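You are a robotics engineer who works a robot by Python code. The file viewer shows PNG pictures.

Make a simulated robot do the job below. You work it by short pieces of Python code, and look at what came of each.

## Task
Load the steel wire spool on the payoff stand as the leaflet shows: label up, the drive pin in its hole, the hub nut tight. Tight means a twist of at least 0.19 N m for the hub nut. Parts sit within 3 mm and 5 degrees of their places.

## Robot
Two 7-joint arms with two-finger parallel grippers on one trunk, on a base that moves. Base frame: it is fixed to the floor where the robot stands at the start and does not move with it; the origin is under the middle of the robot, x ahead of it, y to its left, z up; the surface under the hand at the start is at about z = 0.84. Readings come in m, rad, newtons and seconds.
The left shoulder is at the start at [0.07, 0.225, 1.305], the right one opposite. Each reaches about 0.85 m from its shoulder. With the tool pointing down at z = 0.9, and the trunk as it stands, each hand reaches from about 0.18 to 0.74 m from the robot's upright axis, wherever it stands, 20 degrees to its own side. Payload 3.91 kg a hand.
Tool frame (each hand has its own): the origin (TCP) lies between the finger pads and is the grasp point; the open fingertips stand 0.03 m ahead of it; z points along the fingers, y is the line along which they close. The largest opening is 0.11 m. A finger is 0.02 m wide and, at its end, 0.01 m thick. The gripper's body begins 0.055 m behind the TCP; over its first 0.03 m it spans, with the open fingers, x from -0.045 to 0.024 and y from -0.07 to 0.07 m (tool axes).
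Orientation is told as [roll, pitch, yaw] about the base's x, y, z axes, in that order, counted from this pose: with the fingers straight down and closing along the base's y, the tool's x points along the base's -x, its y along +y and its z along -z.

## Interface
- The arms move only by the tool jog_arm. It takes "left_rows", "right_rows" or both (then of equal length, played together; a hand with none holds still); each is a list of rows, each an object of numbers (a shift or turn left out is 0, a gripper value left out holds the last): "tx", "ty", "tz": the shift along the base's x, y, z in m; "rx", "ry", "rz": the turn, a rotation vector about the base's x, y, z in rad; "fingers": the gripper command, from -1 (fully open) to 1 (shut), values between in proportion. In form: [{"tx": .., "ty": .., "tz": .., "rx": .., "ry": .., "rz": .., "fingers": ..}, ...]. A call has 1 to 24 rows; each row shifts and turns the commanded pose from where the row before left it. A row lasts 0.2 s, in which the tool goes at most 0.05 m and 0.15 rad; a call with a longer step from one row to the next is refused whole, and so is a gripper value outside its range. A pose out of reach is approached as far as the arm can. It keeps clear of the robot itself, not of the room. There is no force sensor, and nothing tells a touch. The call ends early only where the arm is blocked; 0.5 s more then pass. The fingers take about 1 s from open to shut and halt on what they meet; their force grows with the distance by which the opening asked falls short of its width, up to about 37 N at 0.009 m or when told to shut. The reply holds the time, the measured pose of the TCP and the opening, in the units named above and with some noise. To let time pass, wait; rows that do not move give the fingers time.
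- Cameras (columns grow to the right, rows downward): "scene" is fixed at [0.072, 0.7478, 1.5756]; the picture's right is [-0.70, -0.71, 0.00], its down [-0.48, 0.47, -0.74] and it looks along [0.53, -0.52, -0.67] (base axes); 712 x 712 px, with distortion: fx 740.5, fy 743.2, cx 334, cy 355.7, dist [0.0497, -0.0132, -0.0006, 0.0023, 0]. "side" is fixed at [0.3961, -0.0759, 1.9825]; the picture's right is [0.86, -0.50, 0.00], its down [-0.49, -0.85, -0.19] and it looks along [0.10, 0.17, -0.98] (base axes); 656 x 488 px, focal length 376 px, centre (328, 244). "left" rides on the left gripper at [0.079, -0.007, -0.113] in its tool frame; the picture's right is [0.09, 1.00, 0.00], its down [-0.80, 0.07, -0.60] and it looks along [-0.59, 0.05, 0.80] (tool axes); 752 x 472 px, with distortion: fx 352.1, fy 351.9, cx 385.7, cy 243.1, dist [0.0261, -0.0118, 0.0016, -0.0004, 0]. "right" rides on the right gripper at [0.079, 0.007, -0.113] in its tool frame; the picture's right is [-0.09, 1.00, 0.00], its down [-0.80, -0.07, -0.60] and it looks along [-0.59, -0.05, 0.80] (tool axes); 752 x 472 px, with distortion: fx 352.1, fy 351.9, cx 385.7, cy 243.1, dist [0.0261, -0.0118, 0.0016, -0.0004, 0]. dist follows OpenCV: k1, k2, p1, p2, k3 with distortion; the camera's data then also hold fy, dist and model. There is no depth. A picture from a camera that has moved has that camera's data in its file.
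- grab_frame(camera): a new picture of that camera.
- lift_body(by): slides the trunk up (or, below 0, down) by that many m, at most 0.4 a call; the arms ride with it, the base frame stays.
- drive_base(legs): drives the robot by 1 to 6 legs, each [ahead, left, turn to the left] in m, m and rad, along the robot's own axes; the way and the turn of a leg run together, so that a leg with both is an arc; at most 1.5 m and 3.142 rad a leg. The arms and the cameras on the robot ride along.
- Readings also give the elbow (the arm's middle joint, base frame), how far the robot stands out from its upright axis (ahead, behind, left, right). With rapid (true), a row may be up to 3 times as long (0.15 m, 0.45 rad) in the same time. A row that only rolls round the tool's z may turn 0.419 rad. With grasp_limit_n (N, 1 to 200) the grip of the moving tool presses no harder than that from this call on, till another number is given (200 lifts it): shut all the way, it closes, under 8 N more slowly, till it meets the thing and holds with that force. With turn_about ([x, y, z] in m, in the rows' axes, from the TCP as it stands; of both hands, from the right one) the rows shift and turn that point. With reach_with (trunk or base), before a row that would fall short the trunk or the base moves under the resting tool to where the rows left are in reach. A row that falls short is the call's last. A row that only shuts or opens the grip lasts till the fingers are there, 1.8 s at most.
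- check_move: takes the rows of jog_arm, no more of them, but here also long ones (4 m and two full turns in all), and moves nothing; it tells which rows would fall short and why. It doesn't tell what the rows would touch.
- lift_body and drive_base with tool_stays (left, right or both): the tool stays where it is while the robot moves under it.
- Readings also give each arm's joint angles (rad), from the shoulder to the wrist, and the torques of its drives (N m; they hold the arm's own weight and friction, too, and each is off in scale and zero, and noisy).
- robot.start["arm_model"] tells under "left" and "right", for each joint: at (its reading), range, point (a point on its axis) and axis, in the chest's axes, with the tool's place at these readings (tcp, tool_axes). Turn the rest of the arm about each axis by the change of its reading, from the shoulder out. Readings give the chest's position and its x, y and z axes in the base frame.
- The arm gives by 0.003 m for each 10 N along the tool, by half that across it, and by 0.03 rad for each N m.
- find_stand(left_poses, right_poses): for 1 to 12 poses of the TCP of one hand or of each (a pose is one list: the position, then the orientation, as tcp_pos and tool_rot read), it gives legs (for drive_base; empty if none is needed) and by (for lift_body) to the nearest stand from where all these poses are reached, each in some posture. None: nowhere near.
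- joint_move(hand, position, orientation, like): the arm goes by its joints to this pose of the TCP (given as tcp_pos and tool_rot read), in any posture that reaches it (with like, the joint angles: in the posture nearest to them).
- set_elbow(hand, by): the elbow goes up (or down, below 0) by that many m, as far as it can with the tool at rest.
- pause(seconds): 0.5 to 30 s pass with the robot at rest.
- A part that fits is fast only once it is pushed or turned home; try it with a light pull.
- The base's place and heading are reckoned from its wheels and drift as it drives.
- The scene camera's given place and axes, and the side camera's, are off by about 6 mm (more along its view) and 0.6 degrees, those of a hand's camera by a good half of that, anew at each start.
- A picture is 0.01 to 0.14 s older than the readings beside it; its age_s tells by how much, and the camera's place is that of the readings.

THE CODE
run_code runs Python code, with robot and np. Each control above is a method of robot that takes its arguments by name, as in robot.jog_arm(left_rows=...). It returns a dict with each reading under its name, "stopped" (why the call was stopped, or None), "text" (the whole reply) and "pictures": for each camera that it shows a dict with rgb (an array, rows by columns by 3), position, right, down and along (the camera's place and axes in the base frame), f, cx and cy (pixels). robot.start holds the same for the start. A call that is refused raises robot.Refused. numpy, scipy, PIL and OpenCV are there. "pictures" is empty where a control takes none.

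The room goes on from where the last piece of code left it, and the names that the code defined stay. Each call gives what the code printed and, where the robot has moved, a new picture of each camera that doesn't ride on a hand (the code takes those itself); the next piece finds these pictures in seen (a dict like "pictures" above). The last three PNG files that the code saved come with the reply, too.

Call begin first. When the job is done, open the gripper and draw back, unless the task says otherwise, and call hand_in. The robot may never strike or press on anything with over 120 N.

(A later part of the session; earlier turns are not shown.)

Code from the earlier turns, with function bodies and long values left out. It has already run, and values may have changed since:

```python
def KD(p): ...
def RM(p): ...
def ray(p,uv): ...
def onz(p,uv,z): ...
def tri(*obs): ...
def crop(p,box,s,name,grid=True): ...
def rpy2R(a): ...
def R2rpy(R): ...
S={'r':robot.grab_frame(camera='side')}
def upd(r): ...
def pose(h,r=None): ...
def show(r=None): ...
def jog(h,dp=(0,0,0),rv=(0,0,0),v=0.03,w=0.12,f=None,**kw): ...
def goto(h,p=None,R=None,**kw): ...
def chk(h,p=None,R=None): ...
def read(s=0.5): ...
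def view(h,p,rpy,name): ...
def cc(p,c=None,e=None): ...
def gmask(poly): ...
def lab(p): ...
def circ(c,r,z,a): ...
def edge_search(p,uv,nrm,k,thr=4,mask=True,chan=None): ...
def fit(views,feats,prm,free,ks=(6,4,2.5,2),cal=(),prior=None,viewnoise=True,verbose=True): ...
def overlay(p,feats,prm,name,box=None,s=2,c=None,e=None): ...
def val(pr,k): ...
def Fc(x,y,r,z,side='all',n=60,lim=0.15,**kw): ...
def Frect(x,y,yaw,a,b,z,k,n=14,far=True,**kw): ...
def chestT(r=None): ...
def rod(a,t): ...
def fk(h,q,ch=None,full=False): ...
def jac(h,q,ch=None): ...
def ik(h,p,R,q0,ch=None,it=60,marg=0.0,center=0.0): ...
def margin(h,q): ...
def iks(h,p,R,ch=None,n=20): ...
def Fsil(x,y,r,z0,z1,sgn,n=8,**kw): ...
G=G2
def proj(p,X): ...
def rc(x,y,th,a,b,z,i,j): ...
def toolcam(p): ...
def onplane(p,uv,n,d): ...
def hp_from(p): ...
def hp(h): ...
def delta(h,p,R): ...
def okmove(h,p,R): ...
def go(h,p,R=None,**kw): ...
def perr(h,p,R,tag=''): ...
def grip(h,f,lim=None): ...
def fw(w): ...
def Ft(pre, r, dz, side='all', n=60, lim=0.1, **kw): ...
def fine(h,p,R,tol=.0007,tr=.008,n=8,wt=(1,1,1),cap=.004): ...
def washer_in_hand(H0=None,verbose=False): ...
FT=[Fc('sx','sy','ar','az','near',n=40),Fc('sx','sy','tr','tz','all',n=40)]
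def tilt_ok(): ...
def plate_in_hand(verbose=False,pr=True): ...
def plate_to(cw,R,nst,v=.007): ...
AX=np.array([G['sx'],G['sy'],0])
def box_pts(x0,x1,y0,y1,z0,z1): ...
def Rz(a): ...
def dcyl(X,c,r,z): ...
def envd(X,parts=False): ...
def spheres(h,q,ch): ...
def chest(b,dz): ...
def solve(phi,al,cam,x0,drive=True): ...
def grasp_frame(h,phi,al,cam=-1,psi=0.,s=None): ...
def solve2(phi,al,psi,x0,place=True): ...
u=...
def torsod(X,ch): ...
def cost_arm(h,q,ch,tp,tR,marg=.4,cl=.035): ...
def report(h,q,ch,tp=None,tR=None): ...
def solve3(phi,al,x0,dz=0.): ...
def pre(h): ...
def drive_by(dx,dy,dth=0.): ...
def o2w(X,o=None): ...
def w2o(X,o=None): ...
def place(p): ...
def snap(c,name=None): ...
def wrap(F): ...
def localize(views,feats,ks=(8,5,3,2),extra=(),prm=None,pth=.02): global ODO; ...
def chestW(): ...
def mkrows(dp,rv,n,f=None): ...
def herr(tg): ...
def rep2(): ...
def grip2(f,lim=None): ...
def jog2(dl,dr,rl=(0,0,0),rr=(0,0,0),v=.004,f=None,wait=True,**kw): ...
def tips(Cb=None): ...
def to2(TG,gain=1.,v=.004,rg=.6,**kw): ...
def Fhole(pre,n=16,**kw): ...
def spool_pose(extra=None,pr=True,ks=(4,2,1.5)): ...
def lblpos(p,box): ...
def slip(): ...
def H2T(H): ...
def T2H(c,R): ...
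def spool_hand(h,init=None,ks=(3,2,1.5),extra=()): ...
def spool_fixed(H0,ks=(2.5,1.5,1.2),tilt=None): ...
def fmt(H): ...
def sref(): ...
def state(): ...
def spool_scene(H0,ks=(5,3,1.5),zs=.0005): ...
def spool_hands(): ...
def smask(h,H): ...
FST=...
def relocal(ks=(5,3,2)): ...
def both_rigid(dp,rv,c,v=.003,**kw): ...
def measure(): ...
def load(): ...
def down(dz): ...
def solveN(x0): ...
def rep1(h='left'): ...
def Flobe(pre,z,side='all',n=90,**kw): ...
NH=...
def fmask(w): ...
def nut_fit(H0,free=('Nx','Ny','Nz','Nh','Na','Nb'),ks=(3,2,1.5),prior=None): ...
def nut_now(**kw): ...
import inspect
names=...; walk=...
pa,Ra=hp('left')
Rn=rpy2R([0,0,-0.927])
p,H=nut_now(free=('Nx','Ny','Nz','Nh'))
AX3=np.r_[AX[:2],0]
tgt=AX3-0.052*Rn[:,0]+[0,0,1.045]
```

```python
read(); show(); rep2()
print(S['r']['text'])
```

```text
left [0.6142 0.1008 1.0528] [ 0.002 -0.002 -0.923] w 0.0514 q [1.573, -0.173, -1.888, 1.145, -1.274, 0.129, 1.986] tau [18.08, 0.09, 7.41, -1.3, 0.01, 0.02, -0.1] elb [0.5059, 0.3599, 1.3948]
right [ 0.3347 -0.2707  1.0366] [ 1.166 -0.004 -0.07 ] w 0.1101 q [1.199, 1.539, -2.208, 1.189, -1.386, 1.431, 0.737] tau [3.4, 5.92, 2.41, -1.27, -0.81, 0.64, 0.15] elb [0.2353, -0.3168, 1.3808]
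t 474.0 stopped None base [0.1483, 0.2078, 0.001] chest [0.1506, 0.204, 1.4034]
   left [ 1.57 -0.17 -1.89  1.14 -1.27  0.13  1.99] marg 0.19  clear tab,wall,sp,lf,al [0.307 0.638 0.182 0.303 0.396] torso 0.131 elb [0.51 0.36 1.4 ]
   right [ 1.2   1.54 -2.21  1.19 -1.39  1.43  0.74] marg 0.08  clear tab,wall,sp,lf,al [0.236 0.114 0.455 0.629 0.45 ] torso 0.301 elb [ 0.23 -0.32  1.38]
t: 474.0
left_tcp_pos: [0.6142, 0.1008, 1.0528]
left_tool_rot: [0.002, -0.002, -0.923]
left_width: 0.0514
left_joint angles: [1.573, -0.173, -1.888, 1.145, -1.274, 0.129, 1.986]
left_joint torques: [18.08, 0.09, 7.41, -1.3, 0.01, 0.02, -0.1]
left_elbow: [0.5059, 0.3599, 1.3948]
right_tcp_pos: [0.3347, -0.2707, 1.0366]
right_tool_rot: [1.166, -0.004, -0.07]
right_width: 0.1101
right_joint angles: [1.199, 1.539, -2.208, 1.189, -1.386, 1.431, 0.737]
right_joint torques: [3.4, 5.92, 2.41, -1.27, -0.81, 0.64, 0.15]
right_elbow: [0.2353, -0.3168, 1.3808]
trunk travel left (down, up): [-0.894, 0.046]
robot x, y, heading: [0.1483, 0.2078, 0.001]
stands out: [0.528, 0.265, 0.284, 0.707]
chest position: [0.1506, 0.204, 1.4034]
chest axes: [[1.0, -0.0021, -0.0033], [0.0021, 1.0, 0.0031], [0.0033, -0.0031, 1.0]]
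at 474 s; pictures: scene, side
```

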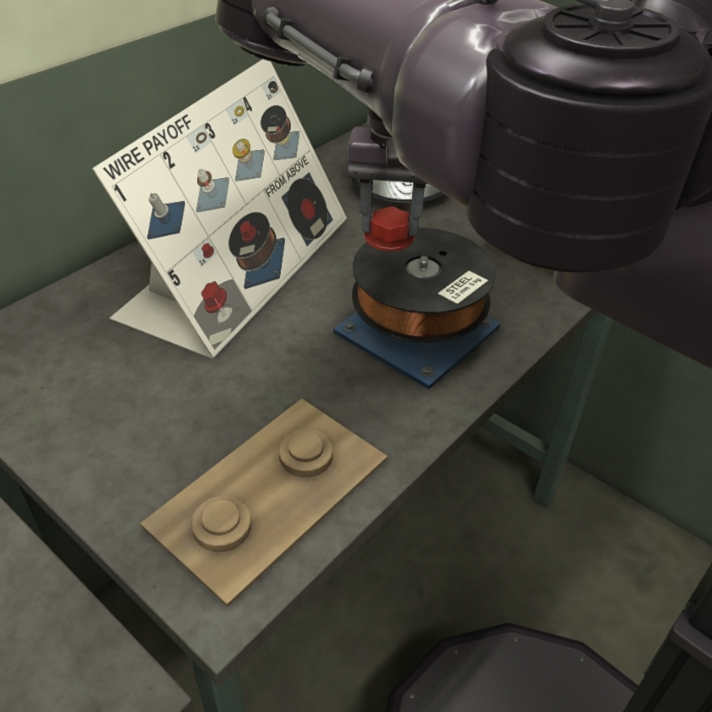

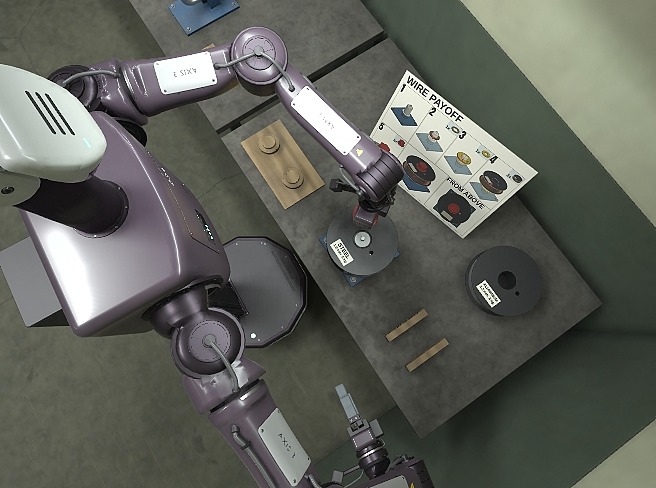

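```python
ch=chestW(); print(ch)
qL=np.array(S['r']['left_joint angles']); qR=np.array(S['r']['right_joint angles'])
def chs(dx,dy,dz):
    c=chestW(); return (c[0]+np.array([dx,dy,dz]),c[1])
for dy in (-.08,-.12,-.16):
  for dz in (0,.03):
    c=chs(0,dy,dz); print('dy',dy,'dz',dz)
    for pos in ([AX[0],AX[1],1.0],[.615,.018,1.045]):
        q,e=ik('left',np.array(pos),Rn,qL,c); report('left',q,c,np.array(pos))
    for pos,rp in (([.53,-.12,1.02],[1.17,0,-.07]),([.50,-.10,1.02],[1.17,0,-.2])):
        q,e=ik('right',np.array(pos),rpy2R(rp),qR,c,center=.1); report('right',q,c,np.array(pos))
```

```text
(array([0.1514, 0.2044, 1.4034]), array([[ 1.    ,  0.0036,  0.0033],
       [-0.0036,  1.    , -0.0031],
       [-0.0033,  0.0031,  1.    ]]))
dy -0.08 dz 0
   left [ 1.48 -0.05 -1.94  1.32 -1.19  0.01  2.03] marg 0.28 err 0.0000 clear tab,wall,sp,lf,al [0.252 0.599 0.123 0.308 0.353] torso 0.140 elb [0.51 0.31 1.37]
   left [ 1.55 -0.19 -1.91  1.11 -1.26  0.13  1.97] marg 0.21 err 0.0000 clear tab,wall,sp,lf,al [0.297 0.557 0.167 0.316 0.342] torso 0.130 elb [0.51 0.27 1.39]
   right [ 1.    1.34 -1.76  1.67 -0.33  0.89  2.11] marg 0.80 err 0.0000 clear tab,wall,sp,lf,al [0.193 0.169 0.254 0.41  0.266] torso 0.227 elb [ 0.29 -0.39  1.35]
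   right [ 0.94  1.44 -1.82  1.85 -0.11  0.72  2.22] marg 0.66 err 0.0000 clear tab,wall,sp,lf,al [0.193 0.163 0.247 0.439 0.307] torso 0.184 elb [ 0.26 -0.4   1.36]
dy -0.08 dz 0.03
   left [ 1.43 -0.07 -1.99  1.25 -1.14 -0.01  2.  ] marg 0.33 err 0.0000 clear tab,wall,sp,lf,al [0.252 0.599 0.123 0.308 0.353] torso 0.135 elb [0.51 0.31 1.38]
   left [ 1.5  -0.21 -1.95  1.05 -1.21  0.12  1.95] marg 0.19 err 0.0000 clear tab,wall,sp,lf,al [0.297 0.557 0.167 0.316 0.342] torso 0.128 elb [0.51 0.26 1.41]
   right [ 0.94  1.27 -1.76  1.58 -0.28  0.9   2.09] marg 0.80 err 0.0000 clear tab,wall,sp,lf,al [0.193 0.175 0.254 0.41  0.266] torso 0.242 elb [ 0.3  -0.38  1.36]
   right [ 0.86  1.36 -1.81  1.76 -0.05  0.73  2.2 ] marg 0.75 err 0.0000 clear tab,wall,sp,lf,al [0.193 0.168 0.247 0.439 0.307] torso 0.201 elb [ 0.27 -0.39  1.37]
dy -0.12 dz 0
   left [ 1.49  0.09 -1.94  1.44 -1.18 -0.03  2.01] marg 0.29 err 0.0000 clear tab,wall,sp,lf,al [0.252 0.599 0.123 0.308 0.353] torso 0.151 elb [0.52 0.31 1.37]
   left [ 1.57 -0.05 -1.9   1.26 -1.25  0.09  1.98] marg 0.21 err 0.0000 clear tab,wall,sp,lf,al [0.297 0.557 0.167 0.316 0.342] torso 0.140 elb [0.52 0.27 1.4 ]
   right [ 1.    1.3  -1.77  1.74 -0.28  0.79  2.17] marg 0.77 err 0.0000 clear tab,wall,sp,lf,al [0.193 0.132 0.254 0.41  0.266] torso 0.199 elb [ 0.3  -0.43  1.34]
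   right [ 0.93  1.38 -1.82  1.91 -0.08  0.61  2.24] marg 0.60 err 0.0000 clear tab,wall,sp,lf,al [0.193 0.126 0.247 0.439 0.307] torso 0.156 elb [ 0.27 -0.43  1.35]
dy -0.12 dz 0.03
   left [ 1.44  0.06 -1.99  1.38 -1.13 -0.05  1.98] marg 0.34 err 0.0000 clear tab,wall,sp,lf,al [0.252 0.599 0.123 0.308 0.353] torso 0.147 elb [0.51 0.31 1.39]
   left [ 1.51 -0.07 -1.94  1.21 -1.2   0.07  1.95] marg 0.26 err 0.0001 clear tab,wall,sp,lf,al [0.297 0.557 0.167 0.316 0.342] torso 0.139 elb [0.51 0.27 1.41]
   right [ 0.94  1.23 -1.78  1.65 -0.23  0.8   2.15] marg 0.79 err 0.0000 clear tab,wall,sp,lf,al [0.193 0.139 0.254 0.41  0.266] torso 0.216 elb [ 0.31 -0.42  1.36]
   right [ 0.85  1.31 -1.81  1.82 -0.04  0.63  2.22] marg 0.69 err 0.0000 clear tab,wall,sp,lf,al [0.193 0.132 0.247 0.439 0.307] torso 0.176 elb [ 0.28 -0.43  1.36]
dy -0.16 dz 0
   left [ 1.51  0.21 -1.96  1.54 -1.17 -0.05  1.98] marg 0.30 err 0.0000 clear tab,wall,sp,lf,al [0.252 0.599 0.123 0.308 0.353] torso 0.162 elb [0.51 0.31 1.38]
   left [ 1.58  0.08 -1.9   1.39 -1.24  0.06  1.96] marg 0.22 err 0.0000 clear tab,wall,sp,lf,al [0.297 0.557 0.167 0.316 0.342] torso 0.150 elb [0.52 0.27 1.4 ]
   right [ 1.    1.24 -1.79  1.79 -0.23  0.69  2.22] marg 0.72 err 0.0000 clear tab,wall,sp,lf,al [0.193 0.097 0.254 0.41  0.266] torso 0.175 elb [ 0.31 -0.46  1.34]
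   right [ 0.91  1.31 -1.81  1.95 -0.06  0.5   2.26] marg 0.56 err 0.0000 clear tab,wall,sp,lf,al [0.193 0.091 0.247 0.439 0.307] torso 0.134 elb [ 0.29 -0.47  1.34]
dy -0.16 dz 0.03
   left [ 1.45  0.18 -2.    1.48 -1.11 -0.07  1.95] marg 0.35 err 0.0000 clear tab,wall,sp,lf,al [0.252 0.599 0.123 0.308 0.353] torso 0.159 elb [0.51 0.3  1.39]
   left [ 1.53  0.06 -1.94  1.34 -1.19  0.04  1.94] marg 0.27 err 0.0000 clear tab,wall,sp,lf,al [0.297 0.557 0.167 0.316 0.342] torso 0.149 elb [0.52 0.27 1.41]
   right [ 0.94  1.18 -1.79  1.7  -0.19  0.7   2.19] marg 0.77 err 0.0000 clear tab,wall,sp,lf,al [0.193 0.104 0.254 0.41  0.266] torso 0.194 elb [ 0.32 -0.45  1.35]
   right [ 0.84  1.24 -1.8   1.86 -0.02  0.52  2.24] marg 0.65 err 0.0000 clear tab,wall,sp,lf,al [0.193 0.098 0.247 0.439 0.307] torso 0.157 elb [ 0.3  -0.46  1.35]
at 474 s; pictures: none, as the robot has not moved
```

```python
go('right',[.43,-.19,1.035],rpy2R([1.17,0,-.07]),v=.03); read(); rep2()
go('right',[.50,-.14,1.03],rpy2R([1.17,0,-.07]),v=.03); read(); rep2()
r=upd(robot.drive_base(legs=[[0.0,-0.11,0.0]],tool_stays='both')); read(); show(); rep2(); print(r['stopped'])
pr=snap('right','b.png')
```

```text
left [ 1.6  -0.18 -1.93  1.16 -1.24  0.17  2.01] marg 0.22  clear tab,wall,sp,lf,al [0.305 0.638 0.18  0.303 0.395] torso 0.129 elb [0.51 0.35 1.4 ]
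   right [ 1.55  1.61 -2.34  1.52 -0.77  1.2   1.57] marg 0.23  clear tab,wall,sp,lf,al [0.206 0.187 0.347 0.525 0.365] torso 0.301 elb [ 0.22 -0.32  1.38]
   left [ 1.61 -0.18 -1.93  1.16 -1.24  0.17  2.01] marg 0.22  clear tab,wall,sp,lf,al [0.306 0.638 0.181 0.304 0.396] torso 0.130 elb [0.51 0.35 1.4 ]
   right [ 1.4   1.48 -2.18  1.57 -0.45  1.13  1.92] marg 0.38  clear tab,wall,sp,lf,al [0.205 0.227 0.288 0.454 0.305] torso 0.293 elb [ 0.25 -0.32  1.38]
left [0.6135 0.1023 1.0524] [ 0.001 -0.001 -0.925] w 0.0514 q [1.639, 0.178, -1.936, 1.513, -1.218, 0.082, 1.988] tau [18.26, 0.63, 8.1, -0.59, 0.09, -0.01, -0.08] elb [0.5153, 0.3575, 1.4169]
right [ 0.4965 -0.1401  1.0323] [ 1.171 -0.005 -0.066] w 0.1101 q [1.279, 1.435, -2.105, 1.822, -0.241, 0.85, 2.128] tau [7.21, 2.95, 4.79, 3.13, 0.94, 0.74, 0.1] elb [0.2657, -0.4215, 1.3748]
t 481.7 stopped None base [0.1481, 0.0989, -0.005] chest [0.1497, 0.0965, 1.4012]
   left [ 1.64  0.18 -1.94  1.51 -1.22  0.08  1.99] marg 0.25  clear tab,wall,sp,lf,al [0.306 0.64  0.182 0.303 0.397] torso 0.157 elb [0.52 0.35 1.42]
   right [ 1.28  1.44 -2.1   1.82 -0.24  0.85  2.13] marg 0.46  clear tab,wall,sp,lf,al [0.205 0.135 0.287 0.454 0.305] torso 0.200 elb [ 0.27 -0.43  1.37]
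None
at 482 s; pictures: scene, side, b.png
```

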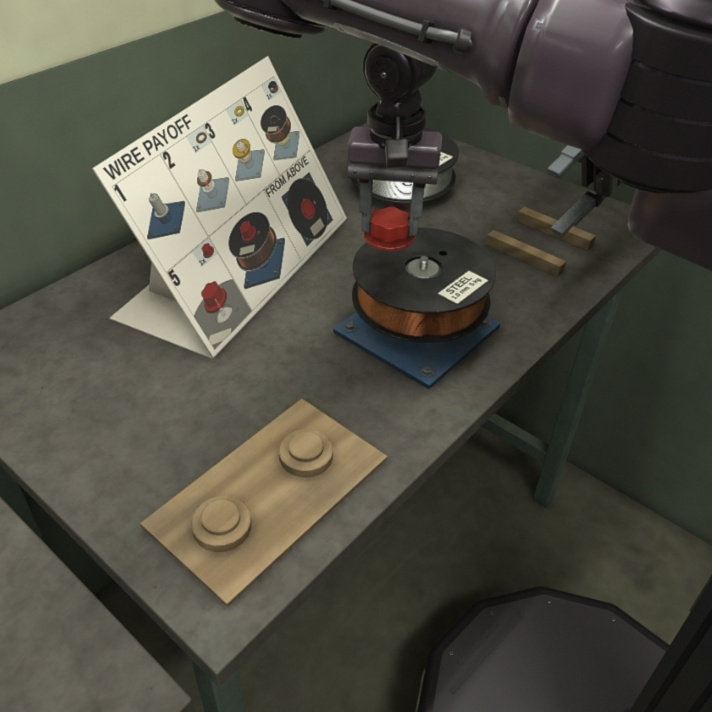

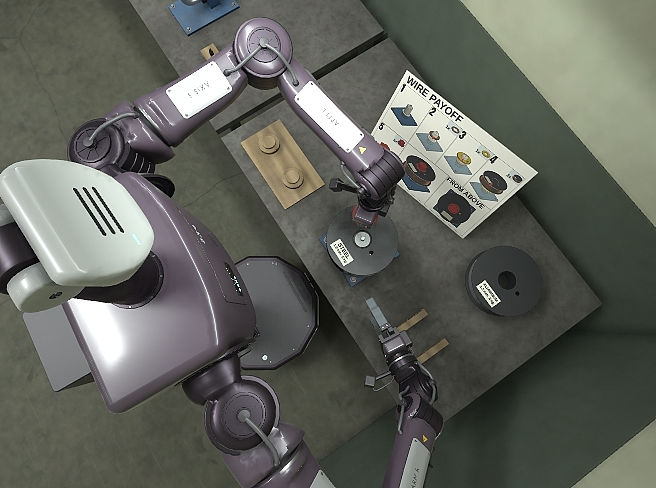

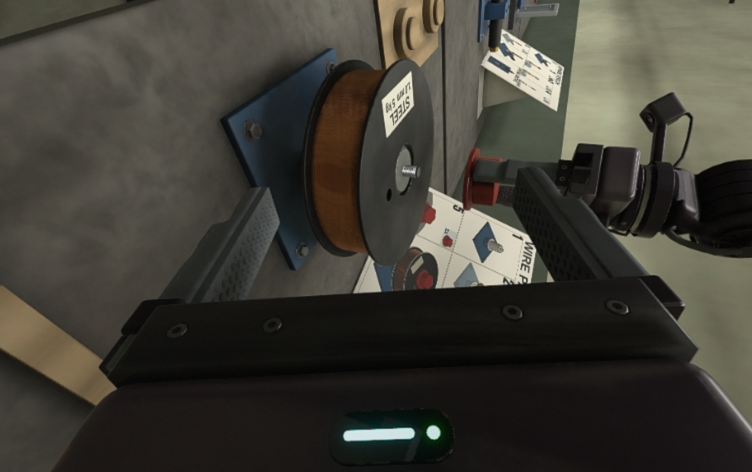

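```python
go('right',[.522,-.10,1.03],rpy2R([1.17,0,-.07]),v=.02); read()
tgt=AX3-0.052*Rn[:,0]+[0,0,1.045]
go('left',tgt,Rn,v=.02); read(); print(S['r']['left_width']); rep2()
pv1=snap('left'); pv1['mask']=fmask(S['r']['left_width'])
pr1=snap('right')
overlay(pv1,[FT,FST],G,'a.png',s=1.5)
u=proj(cc(pv1),np.array([[AX[0],AX[1],.964]]))[0].astype(int); print(u)
overlay(pv1,[FT,FST],G,'b.png',box=(u[0]-60,u[1]-50,u[0]+60,u[1]+50),s=8)
u=proj(cc(pr1),np.array([[AX[0],AX[1],.964]]))[0].astype(int); print(u)
overlay(pr1,[FT,FST],G,'c.png',box=(u[0]-50,u[1]-50,u[0]+130,u[1]+90),s=6)
print({k:round(v,4) for k,v in G.items()})
```

```text
0.0514
   left [ 1.58 -0.1  -1.91  1.23 -1.25  0.12  2.  ] marg 0.22  clear tab,wall,sp,lf,al [0.299 0.553 0.169 0.32  0.343] torso 0.136 elb [0.51 0.27 1.4 ]
   right [ 1.23  1.32 -2.05  1.82 -0.16  0.76  2.24] marg 0.51  clear tab,wall,sp,lf,al [0.204 0.141 0.245 0.417 0.282] torso 0.181 elb [ 0.3  -0.42  1.36]
Traceback (most recent call last):
  File "code83", line 6, in <module>
    overlay(pv1,[FT,FST],G,'a.png',s=1.5)
    ~~~~~~~^^^^^^^^^^^^^^^^^^^^^^^^^^^^^^
  File "code8", line 93, in overlay
    t=F['t'](prm,q['position'])
      ~^^^^^
TypeError: list indices must be integers or slices, not str
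at 485 s; pictures: scene, side, a.png
```

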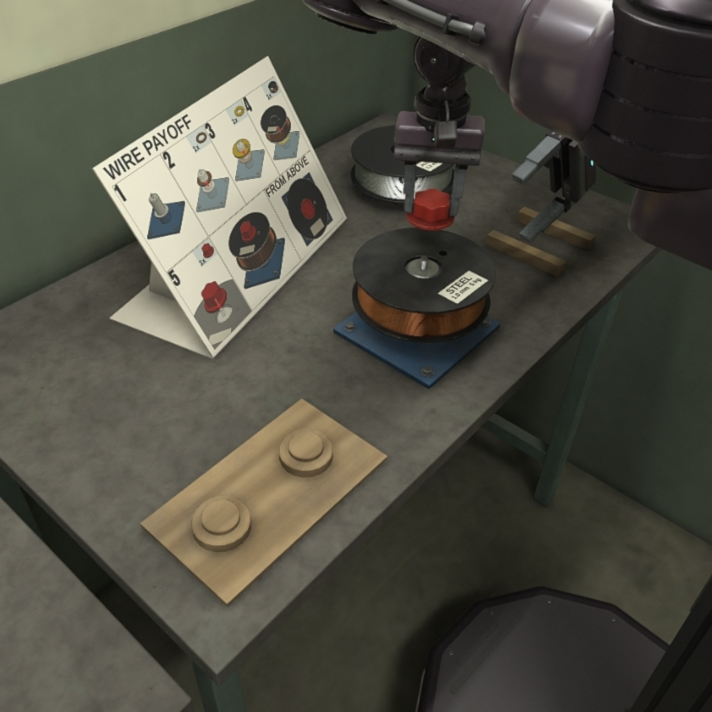

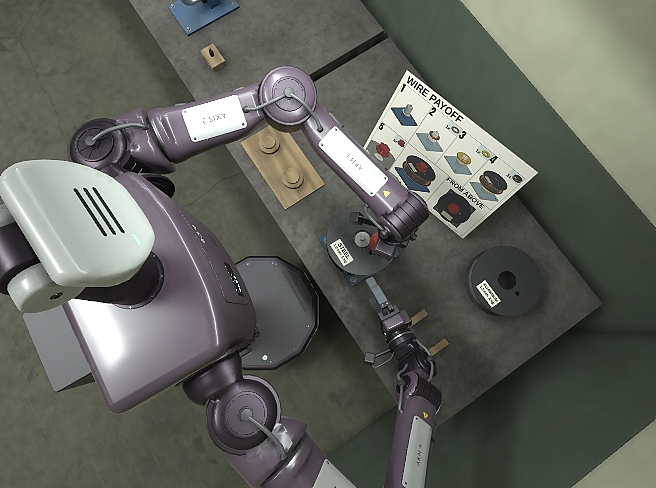

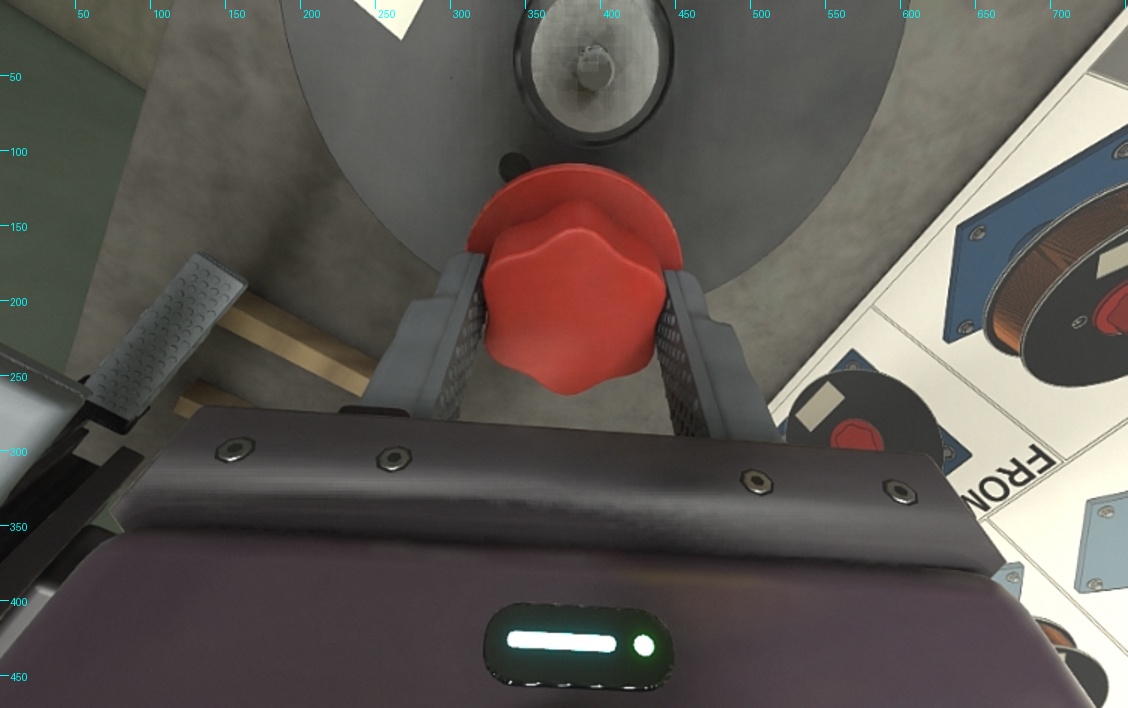

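```python
print(type(FT),type(FST))
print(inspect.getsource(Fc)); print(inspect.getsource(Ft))
print({k:round(v,4) for k,v in G.items()})
L_=lambda f: f if isinstance(f,list) else [f]
FF=L_(FT)+L_(FST); print(len(FF),[{k:v for k,v in f.items() if k not in('X','t')} for f in FF])
u=proj(cc(pv1),np.array([[AX[0],AX[1],.964]]))[0].astype(int); print(u)
overlay(pv1,FF,G,'b.png',box=(u[0]-60,0,u[0]+60,110),s=8)
u=proj(cc(pr1),np.array([[AX[0],AX[1],.964]]))[0].astype(int); print(u)
overlay(pr1,FF,G,'c.png',box=(u[0]-50,u[1]-50,u[0]+130,u[1]+90),s=6)
```

```text
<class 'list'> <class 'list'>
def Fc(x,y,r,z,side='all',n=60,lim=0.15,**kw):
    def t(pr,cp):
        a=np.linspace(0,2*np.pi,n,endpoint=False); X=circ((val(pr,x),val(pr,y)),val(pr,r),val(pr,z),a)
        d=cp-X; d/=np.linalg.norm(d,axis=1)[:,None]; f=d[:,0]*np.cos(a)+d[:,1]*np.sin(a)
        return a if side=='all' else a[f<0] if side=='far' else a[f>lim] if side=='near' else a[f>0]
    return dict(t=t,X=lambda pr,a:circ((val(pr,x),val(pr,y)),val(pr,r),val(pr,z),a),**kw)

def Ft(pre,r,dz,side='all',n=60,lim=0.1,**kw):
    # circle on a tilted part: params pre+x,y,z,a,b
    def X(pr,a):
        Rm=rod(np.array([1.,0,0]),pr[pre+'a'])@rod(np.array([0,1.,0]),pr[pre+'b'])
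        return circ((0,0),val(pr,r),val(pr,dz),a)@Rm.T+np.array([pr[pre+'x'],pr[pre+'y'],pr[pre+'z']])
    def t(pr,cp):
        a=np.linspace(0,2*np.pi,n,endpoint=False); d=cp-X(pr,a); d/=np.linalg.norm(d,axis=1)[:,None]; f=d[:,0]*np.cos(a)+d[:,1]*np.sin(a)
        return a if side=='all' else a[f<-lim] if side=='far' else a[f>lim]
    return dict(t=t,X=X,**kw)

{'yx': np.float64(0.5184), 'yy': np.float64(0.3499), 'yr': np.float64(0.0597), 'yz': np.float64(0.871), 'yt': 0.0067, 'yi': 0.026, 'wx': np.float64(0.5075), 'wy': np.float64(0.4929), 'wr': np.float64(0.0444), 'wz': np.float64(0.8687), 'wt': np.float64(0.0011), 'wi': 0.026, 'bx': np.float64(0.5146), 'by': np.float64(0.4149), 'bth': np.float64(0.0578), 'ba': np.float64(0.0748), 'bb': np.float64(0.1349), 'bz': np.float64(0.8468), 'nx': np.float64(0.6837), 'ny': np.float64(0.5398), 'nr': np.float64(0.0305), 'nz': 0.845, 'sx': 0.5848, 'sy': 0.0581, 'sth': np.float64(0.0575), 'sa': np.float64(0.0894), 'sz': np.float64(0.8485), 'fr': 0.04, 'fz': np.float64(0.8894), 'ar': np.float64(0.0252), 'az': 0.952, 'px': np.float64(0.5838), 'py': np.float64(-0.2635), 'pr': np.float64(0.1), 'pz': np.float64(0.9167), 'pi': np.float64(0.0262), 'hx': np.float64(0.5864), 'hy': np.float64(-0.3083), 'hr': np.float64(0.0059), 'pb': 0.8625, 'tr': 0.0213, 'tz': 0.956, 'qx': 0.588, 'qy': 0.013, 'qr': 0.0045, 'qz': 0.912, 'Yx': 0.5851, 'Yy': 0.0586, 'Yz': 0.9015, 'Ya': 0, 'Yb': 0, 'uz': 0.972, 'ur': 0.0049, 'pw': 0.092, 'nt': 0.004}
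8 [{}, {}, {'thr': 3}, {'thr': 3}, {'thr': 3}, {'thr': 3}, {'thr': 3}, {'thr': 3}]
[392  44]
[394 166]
at 485 s; pictures: b.png, c.png
```

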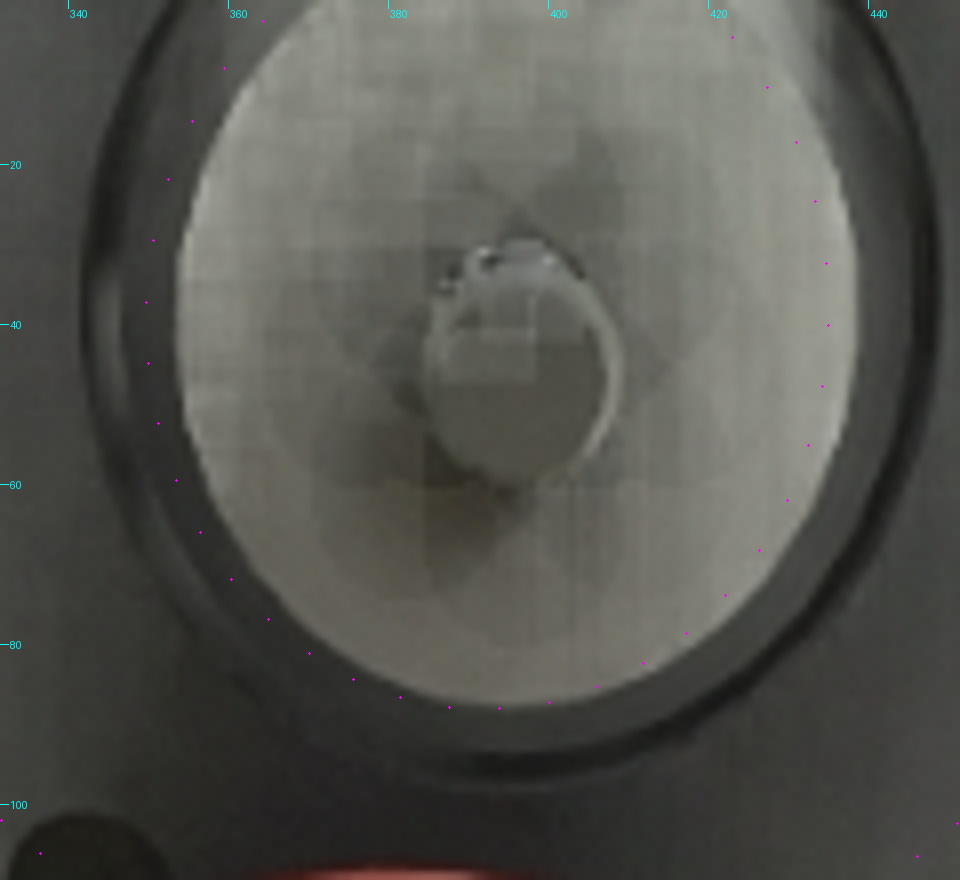

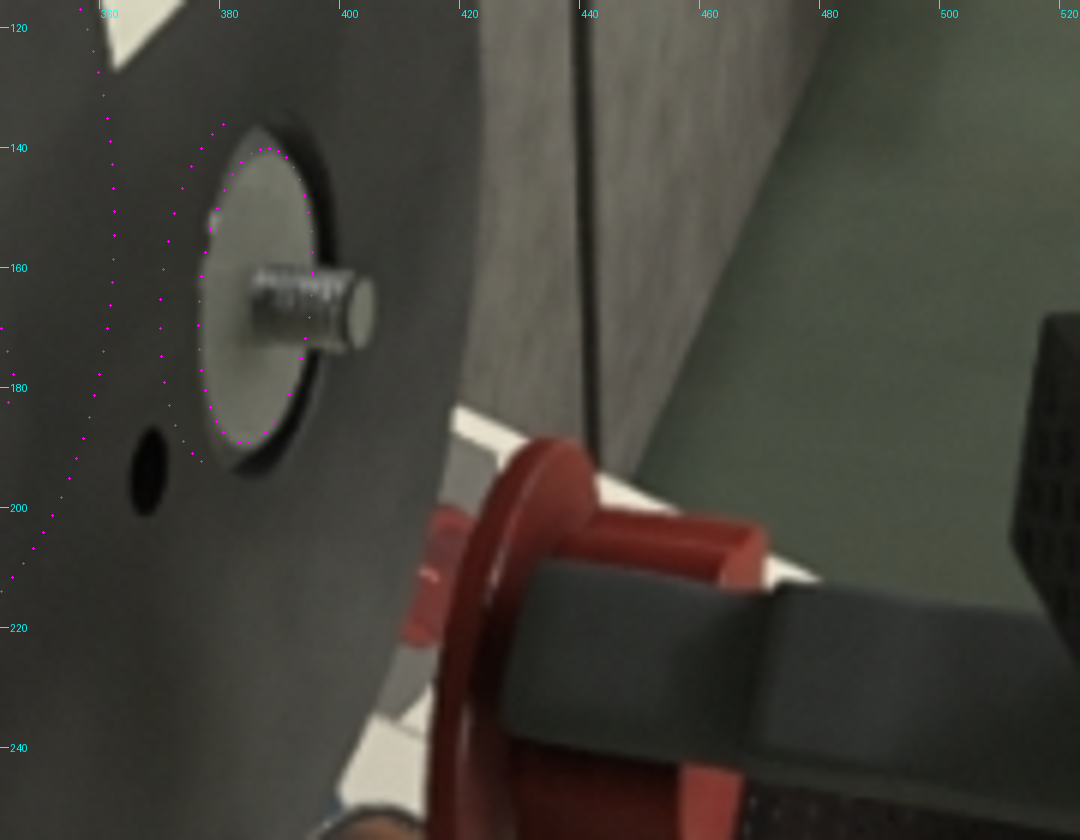

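```python
Ftop=Fc('sx','sy','tr','tz',n=90)
Frim=Fc('cx','cy','cr','cz',n=240,thr=3)
def nutmask(p,w=None):
    m=fmask(S['r']['left_width'] if w is None else w); return m
print(type(pv1['mask']),getattr(pv1['mask'],'shape',None))
res=[]
for i in range(3):
    p=snap('left'); p['mask']=fmask(S['r']['left_width'])
    H,_,_,obs=fit({'a':p},[Ftop],G,['sx','sy','tr'],ks=(6,4,2,1.5),viewnoise=False)
    H2,_,_,obs=fit({'a':p},[Frim],dict(H,cx=H['sx'],cy=H['sy'],cr=.1,cz=.957),['cx','cy','cr'],ks=(6,4,2,1.5),viewnoise=False)
    res.append([H['sx'],H['sy'],H2['cx']-H['sx'],H2['cy']-H['sy'],H2['cr']]); print(p['tcp'],R2rpy(p['R']))
print(np.round(np.array(res)*1000,2))
overlay(p,[Ftop,Frim],H2,'a.png',s=1.5)
STL=np.mean(res,0)[:2]; CRO=np.mean(res,0)[2:4]; CR=np.mean(res,0)[4]
pr=snap('right')
HR,_,_,_=fit({'a':pr},[Ftop],G,['sx','sy','tz'],ks=(3,2,1.5),viewnoise=False)
p,Hn=nut_now(free=('Nx','Ny','Nz','Nh'))
```

```text
<class 'numpy.ndarray'> (472, 752)
sx=0.5861(0.1) sy=0.0594(0.1) tr=0.0212(0.1)
med abs px 0.06597229287057285 n 69
cx=0.5859(0.2) cy=0.0594(0.2) cr=0.0992(0.1)
med abs px 0.14426567126510875 n 77
[0.6165 0.0153 1.0439] [-0.002  -0.0016 -0.9266]
sx=0.5861(0.1) sy=0.0594(0.1) tr=0.0212(0.1)
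med abs px 0.07352650966732424 n 70
cx=0.5859(0.2) cy=0.0594(0.2) cr=0.0992(0.1)
med abs px 0.159529398011239 n 77
[0.6165 0.0153 1.0439] [-0.002  -0.0016 -0.9266]
sx=0.5861(0.1) sy=0.0594(0.1) tr=0.0212(0.1)
med abs px 0.07378155743367784 n 69
cx=0.5859(0.2) cy=0.0594(0.2) cr=0.0992(0.1)
med abs px 0.16064324060228194 n 78
[0.6165 0.0153 1.0439] [-0.002  -0.0016 -0.9266]
[[586.11  59.37  -0.23   0.01  99.23]
 [586.11  59.37  -0.22   0.    99.23]
 [586.11  59.36  -0.22   0.02  99.22]]
sx=0.5831(1.0) sy=0.0541(1.7) tz=0.9582(0.8)
med abs px 0.1329895555557078 n 85
nut bottom [0.6154 0.0166 1.0064] tilt -0.002 0.001 in tool [ 1.71 -0.02 37.5 ] rel yaw 0.000 w 0.0514
at 485 s; pictures: a.png
```

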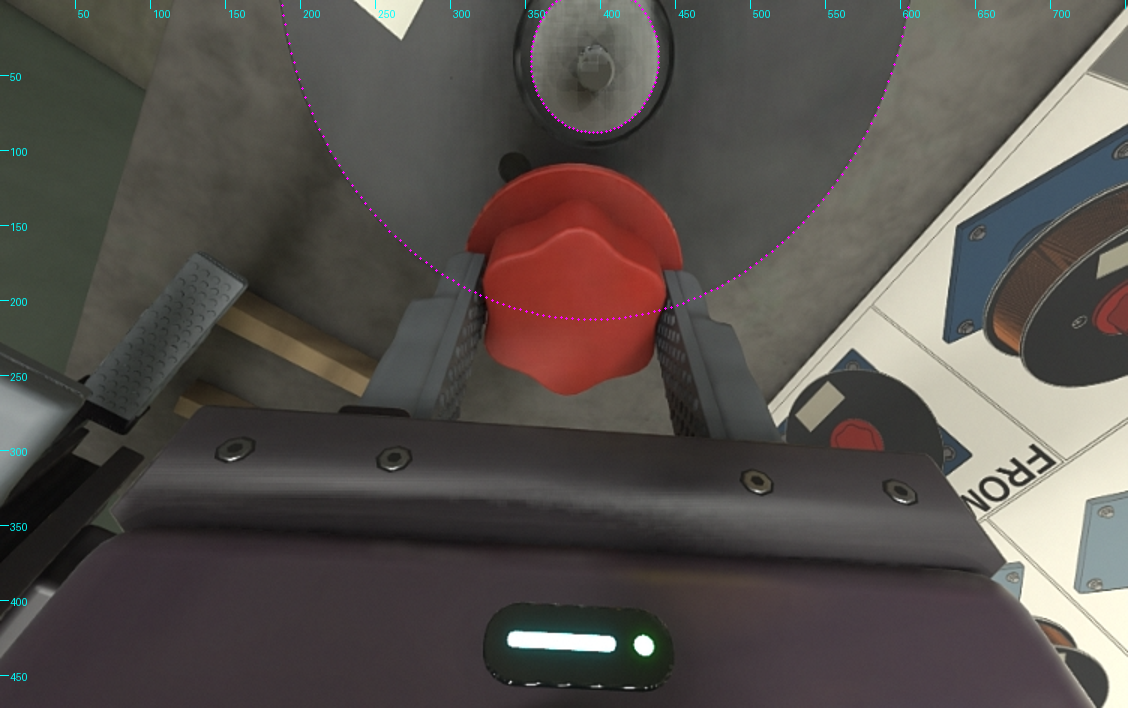

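```python
NT=np.array([.0017,0,.0375])
def tcp_for(yaw,zb,xy=None):
    R=rpy2R([0,0,yaw]); xy=STL if xy is None else xy
    return np.r_[xy,zb]-R@NT,R
pt,Rt=tcp_for(-.927,1.005); go('left',pt,Rt,v=.015); read()
pt,Rt=tcp_for(-.35,.985); go('left',pt,Rt,v=.008,w=.1); read(); fine('left',pt,Rt,tol=.0005,tr=.005); rep2()
p,Hn=nut_now(free=('Nx','Ny','Nz','Nh'))
pr=snap('right'); ps=snap('scene')
u=proj(cc(pr),np.array([[AX[0],AX[1],.98]]))[0].astype(int)
crop(pr,(u[0]-60,u[1]-60,u[0]+80,u[1]+60),7,'b.png')
u=proj(cc(ps),np.array([[AX[0],AX[1],.98]]))[0].astype(int)
crop(ps,(u[0]-60,u[1]-60,u[0]+60,u[1]+50),8,'c.png')
print(NH)
```

```text
fine left 8 [ 1.08  0.95 -0.49] [ 0.6 -1.6  0.2]
   left [ 1.52  0.06 -1.9   1.45 -1.23 -0.01  2.62] marg 0.24  clear tab,wall,sp,lf,al [0.275 0.598 0.147 0.321 0.367] torso 0.149 elb [0.52 0.32 1.38]
   right [ 1.22  1.32 -2.04  1.81 -0.16  0.76  2.23] marg 0.52  clear tab,wall,sp,lf,al [0.204 0.141 0.246 0.417 0.282] torso 0.183 elb [ 0.3  -0.42  1.36]
nut bottom [0.5872 0.0603 0.9846] tilt 0.001 -0.002 in tool [ 1.77 -0.04 37.38] rel yaw 0.003 w 0.0514
{'Nx': np.float64(0.6850039905831744), 'Ny': np.float64(0.54082667844531), 'Nz': 0.8402, 'Nh': np.float64(0.12250187218206544), 'Na': 0, 'Nb': 0, 'lr': np.float64(0.024715636456116557), 'la': np.float64(0.0018129546898495216), 'lh': np.float64(0.028573418311868028), 'nr': np.float64(0.032862723474706035), 'nt': 0.0045}
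at 497 s; pictures: scene, side, b.png, c.png
```

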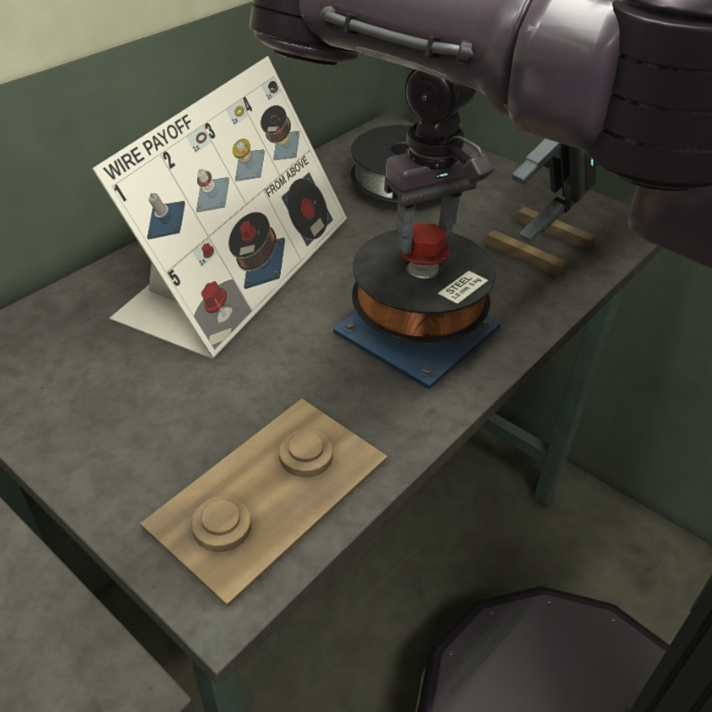

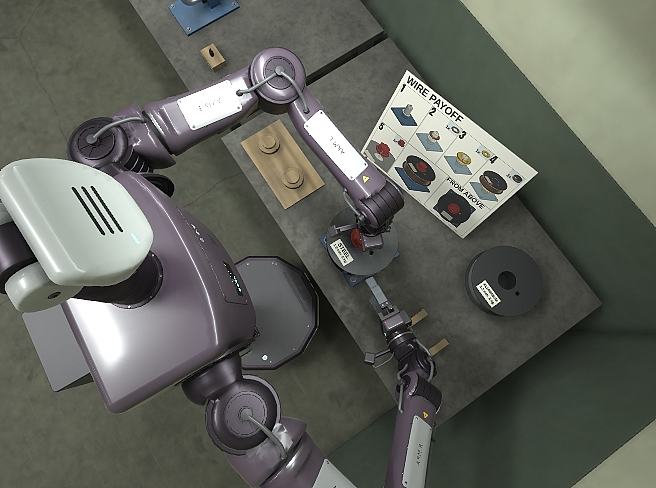

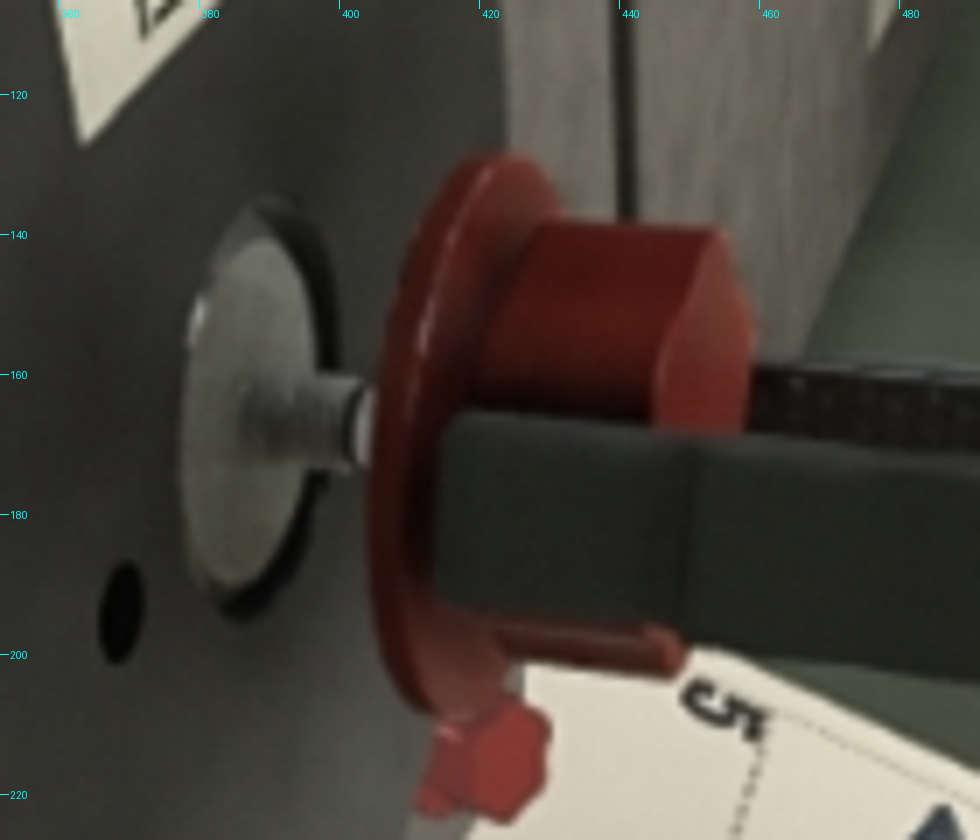

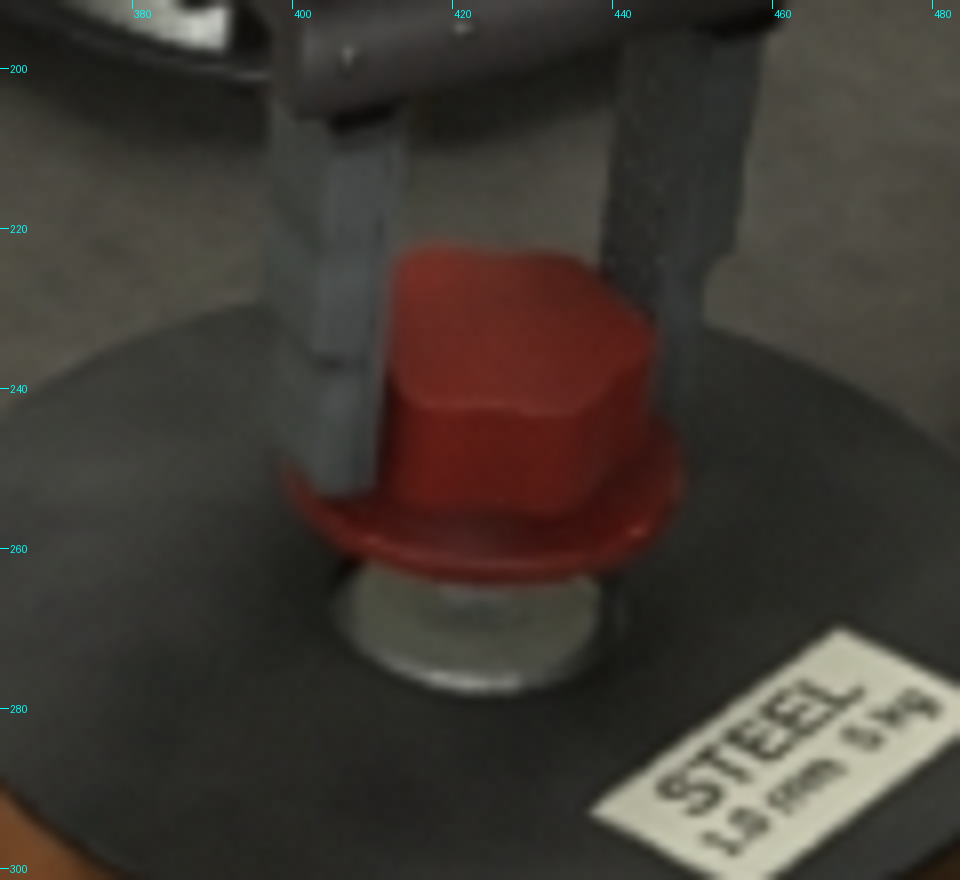

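```python
def rel_left(verbose=True):
    p=snap('left'); p['mask']=fmask(S['r']['left_width'])
    H2,_,_,obs=fit({'a':p},[Frim],dict(cx=STL[0]+CRO[0],cy=STL[1]+CRO[1],cr=CR,cz=.957),['cx','cy'],ks=(5,3,2,1.5),viewnoise=False,verbose=False)
    st=np.array([H2['cx'],H2['cy']])-CRO; c=p['tcp']+p['R']@NT
    if verbose: print('left: stud',np.round(st*1000,2),'nut-stud',np.round((c[:2]-st)*1000,2),'zb %.4f'%c[2],'n',len(obs[0][2]))
    return st,c,p,H2
FNs=[Ft('N','nr',.0005,'near',lim=.05,n=120,thr=4),Flobe('N','lh',n=120,thr=4)]
def rel_cam(cam,file=None,z=None):
    p=snap(cam); pl,Rl=hp('left'); c=pl+Rl@NT
    Fs=Fc('sx','sy','tr','tz',side='near',n=120,lim=-.1)
    Hs,_,_,_=fit({'a':p},[Fs],G,['sx','sy'],ks=(3,2,1.5),viewnoise=False,verbose=False)
    off=np.array([Hs['sx'],Hs['sy']])-STL
    H0=dict(NH,Nx=c[0]+off[0],Ny=c[1]+off[1],Nz=c[2],Nh=R2rpy(Rl)[2],Na=0,Nb=0)
    Hn,_,_,_=fit({'a':p},FNs,H0,['Nx','Ny'],ks=(3,2,1.5),viewnoise=False,verbose=False)
    d=np.array([Hn['Nx']-Hs['sx'],Hn['Ny']-Hs['sy']]); v=AX[:2]-cc(p)['position'][:2]; v/=np.linalg.norm(v); n=np.array([v[1],-v[0]])
    print(cam,'stud',np.round([Hs['sx'],Hs['sy']],4),'d',np.round(d*1000,2),'lateral %.2f'%(d@n*1000),'along',np.round(n,2))
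    if file:
        u=proj(cc(p),np.array([[AX[0],AX[1],.98]]))[0].astype(int)
        overlay(p,FNs+[Fs],{**Hs,**Hn},file,box=(u[0]-60,u[1]-60,u[0]+70,u[1]+60),s=7)
    return n,d@n
st,c,p,H2=rel_left(); overlay(p,[Frim],H2,'a.png',s=1.2)
n1,d1=rel_cam('right','b.png'); n2,d2=rel_cam('scene','c.png')
print('side cams nut-stud',np.linalg.solve([n1,n2],[d1,d2])*1000)
```

```text
left: stud [586.2   59.93] nut-stud [1.06 0.41] zb 0.9845 n 100
right stud [0.5855 0.0582] d [-0.06 -1.45] lateral 0.68 along [ 0.86 -0.5 ]
scene stud [0.583  0.0624] d [ 2.06 -1.96] lateral -0.49 along [-0.8 -0.6]
side cams nut-stud [ 0.706  -0.1368]
at 497 s; pictures: a.png, b.png, c.png
```

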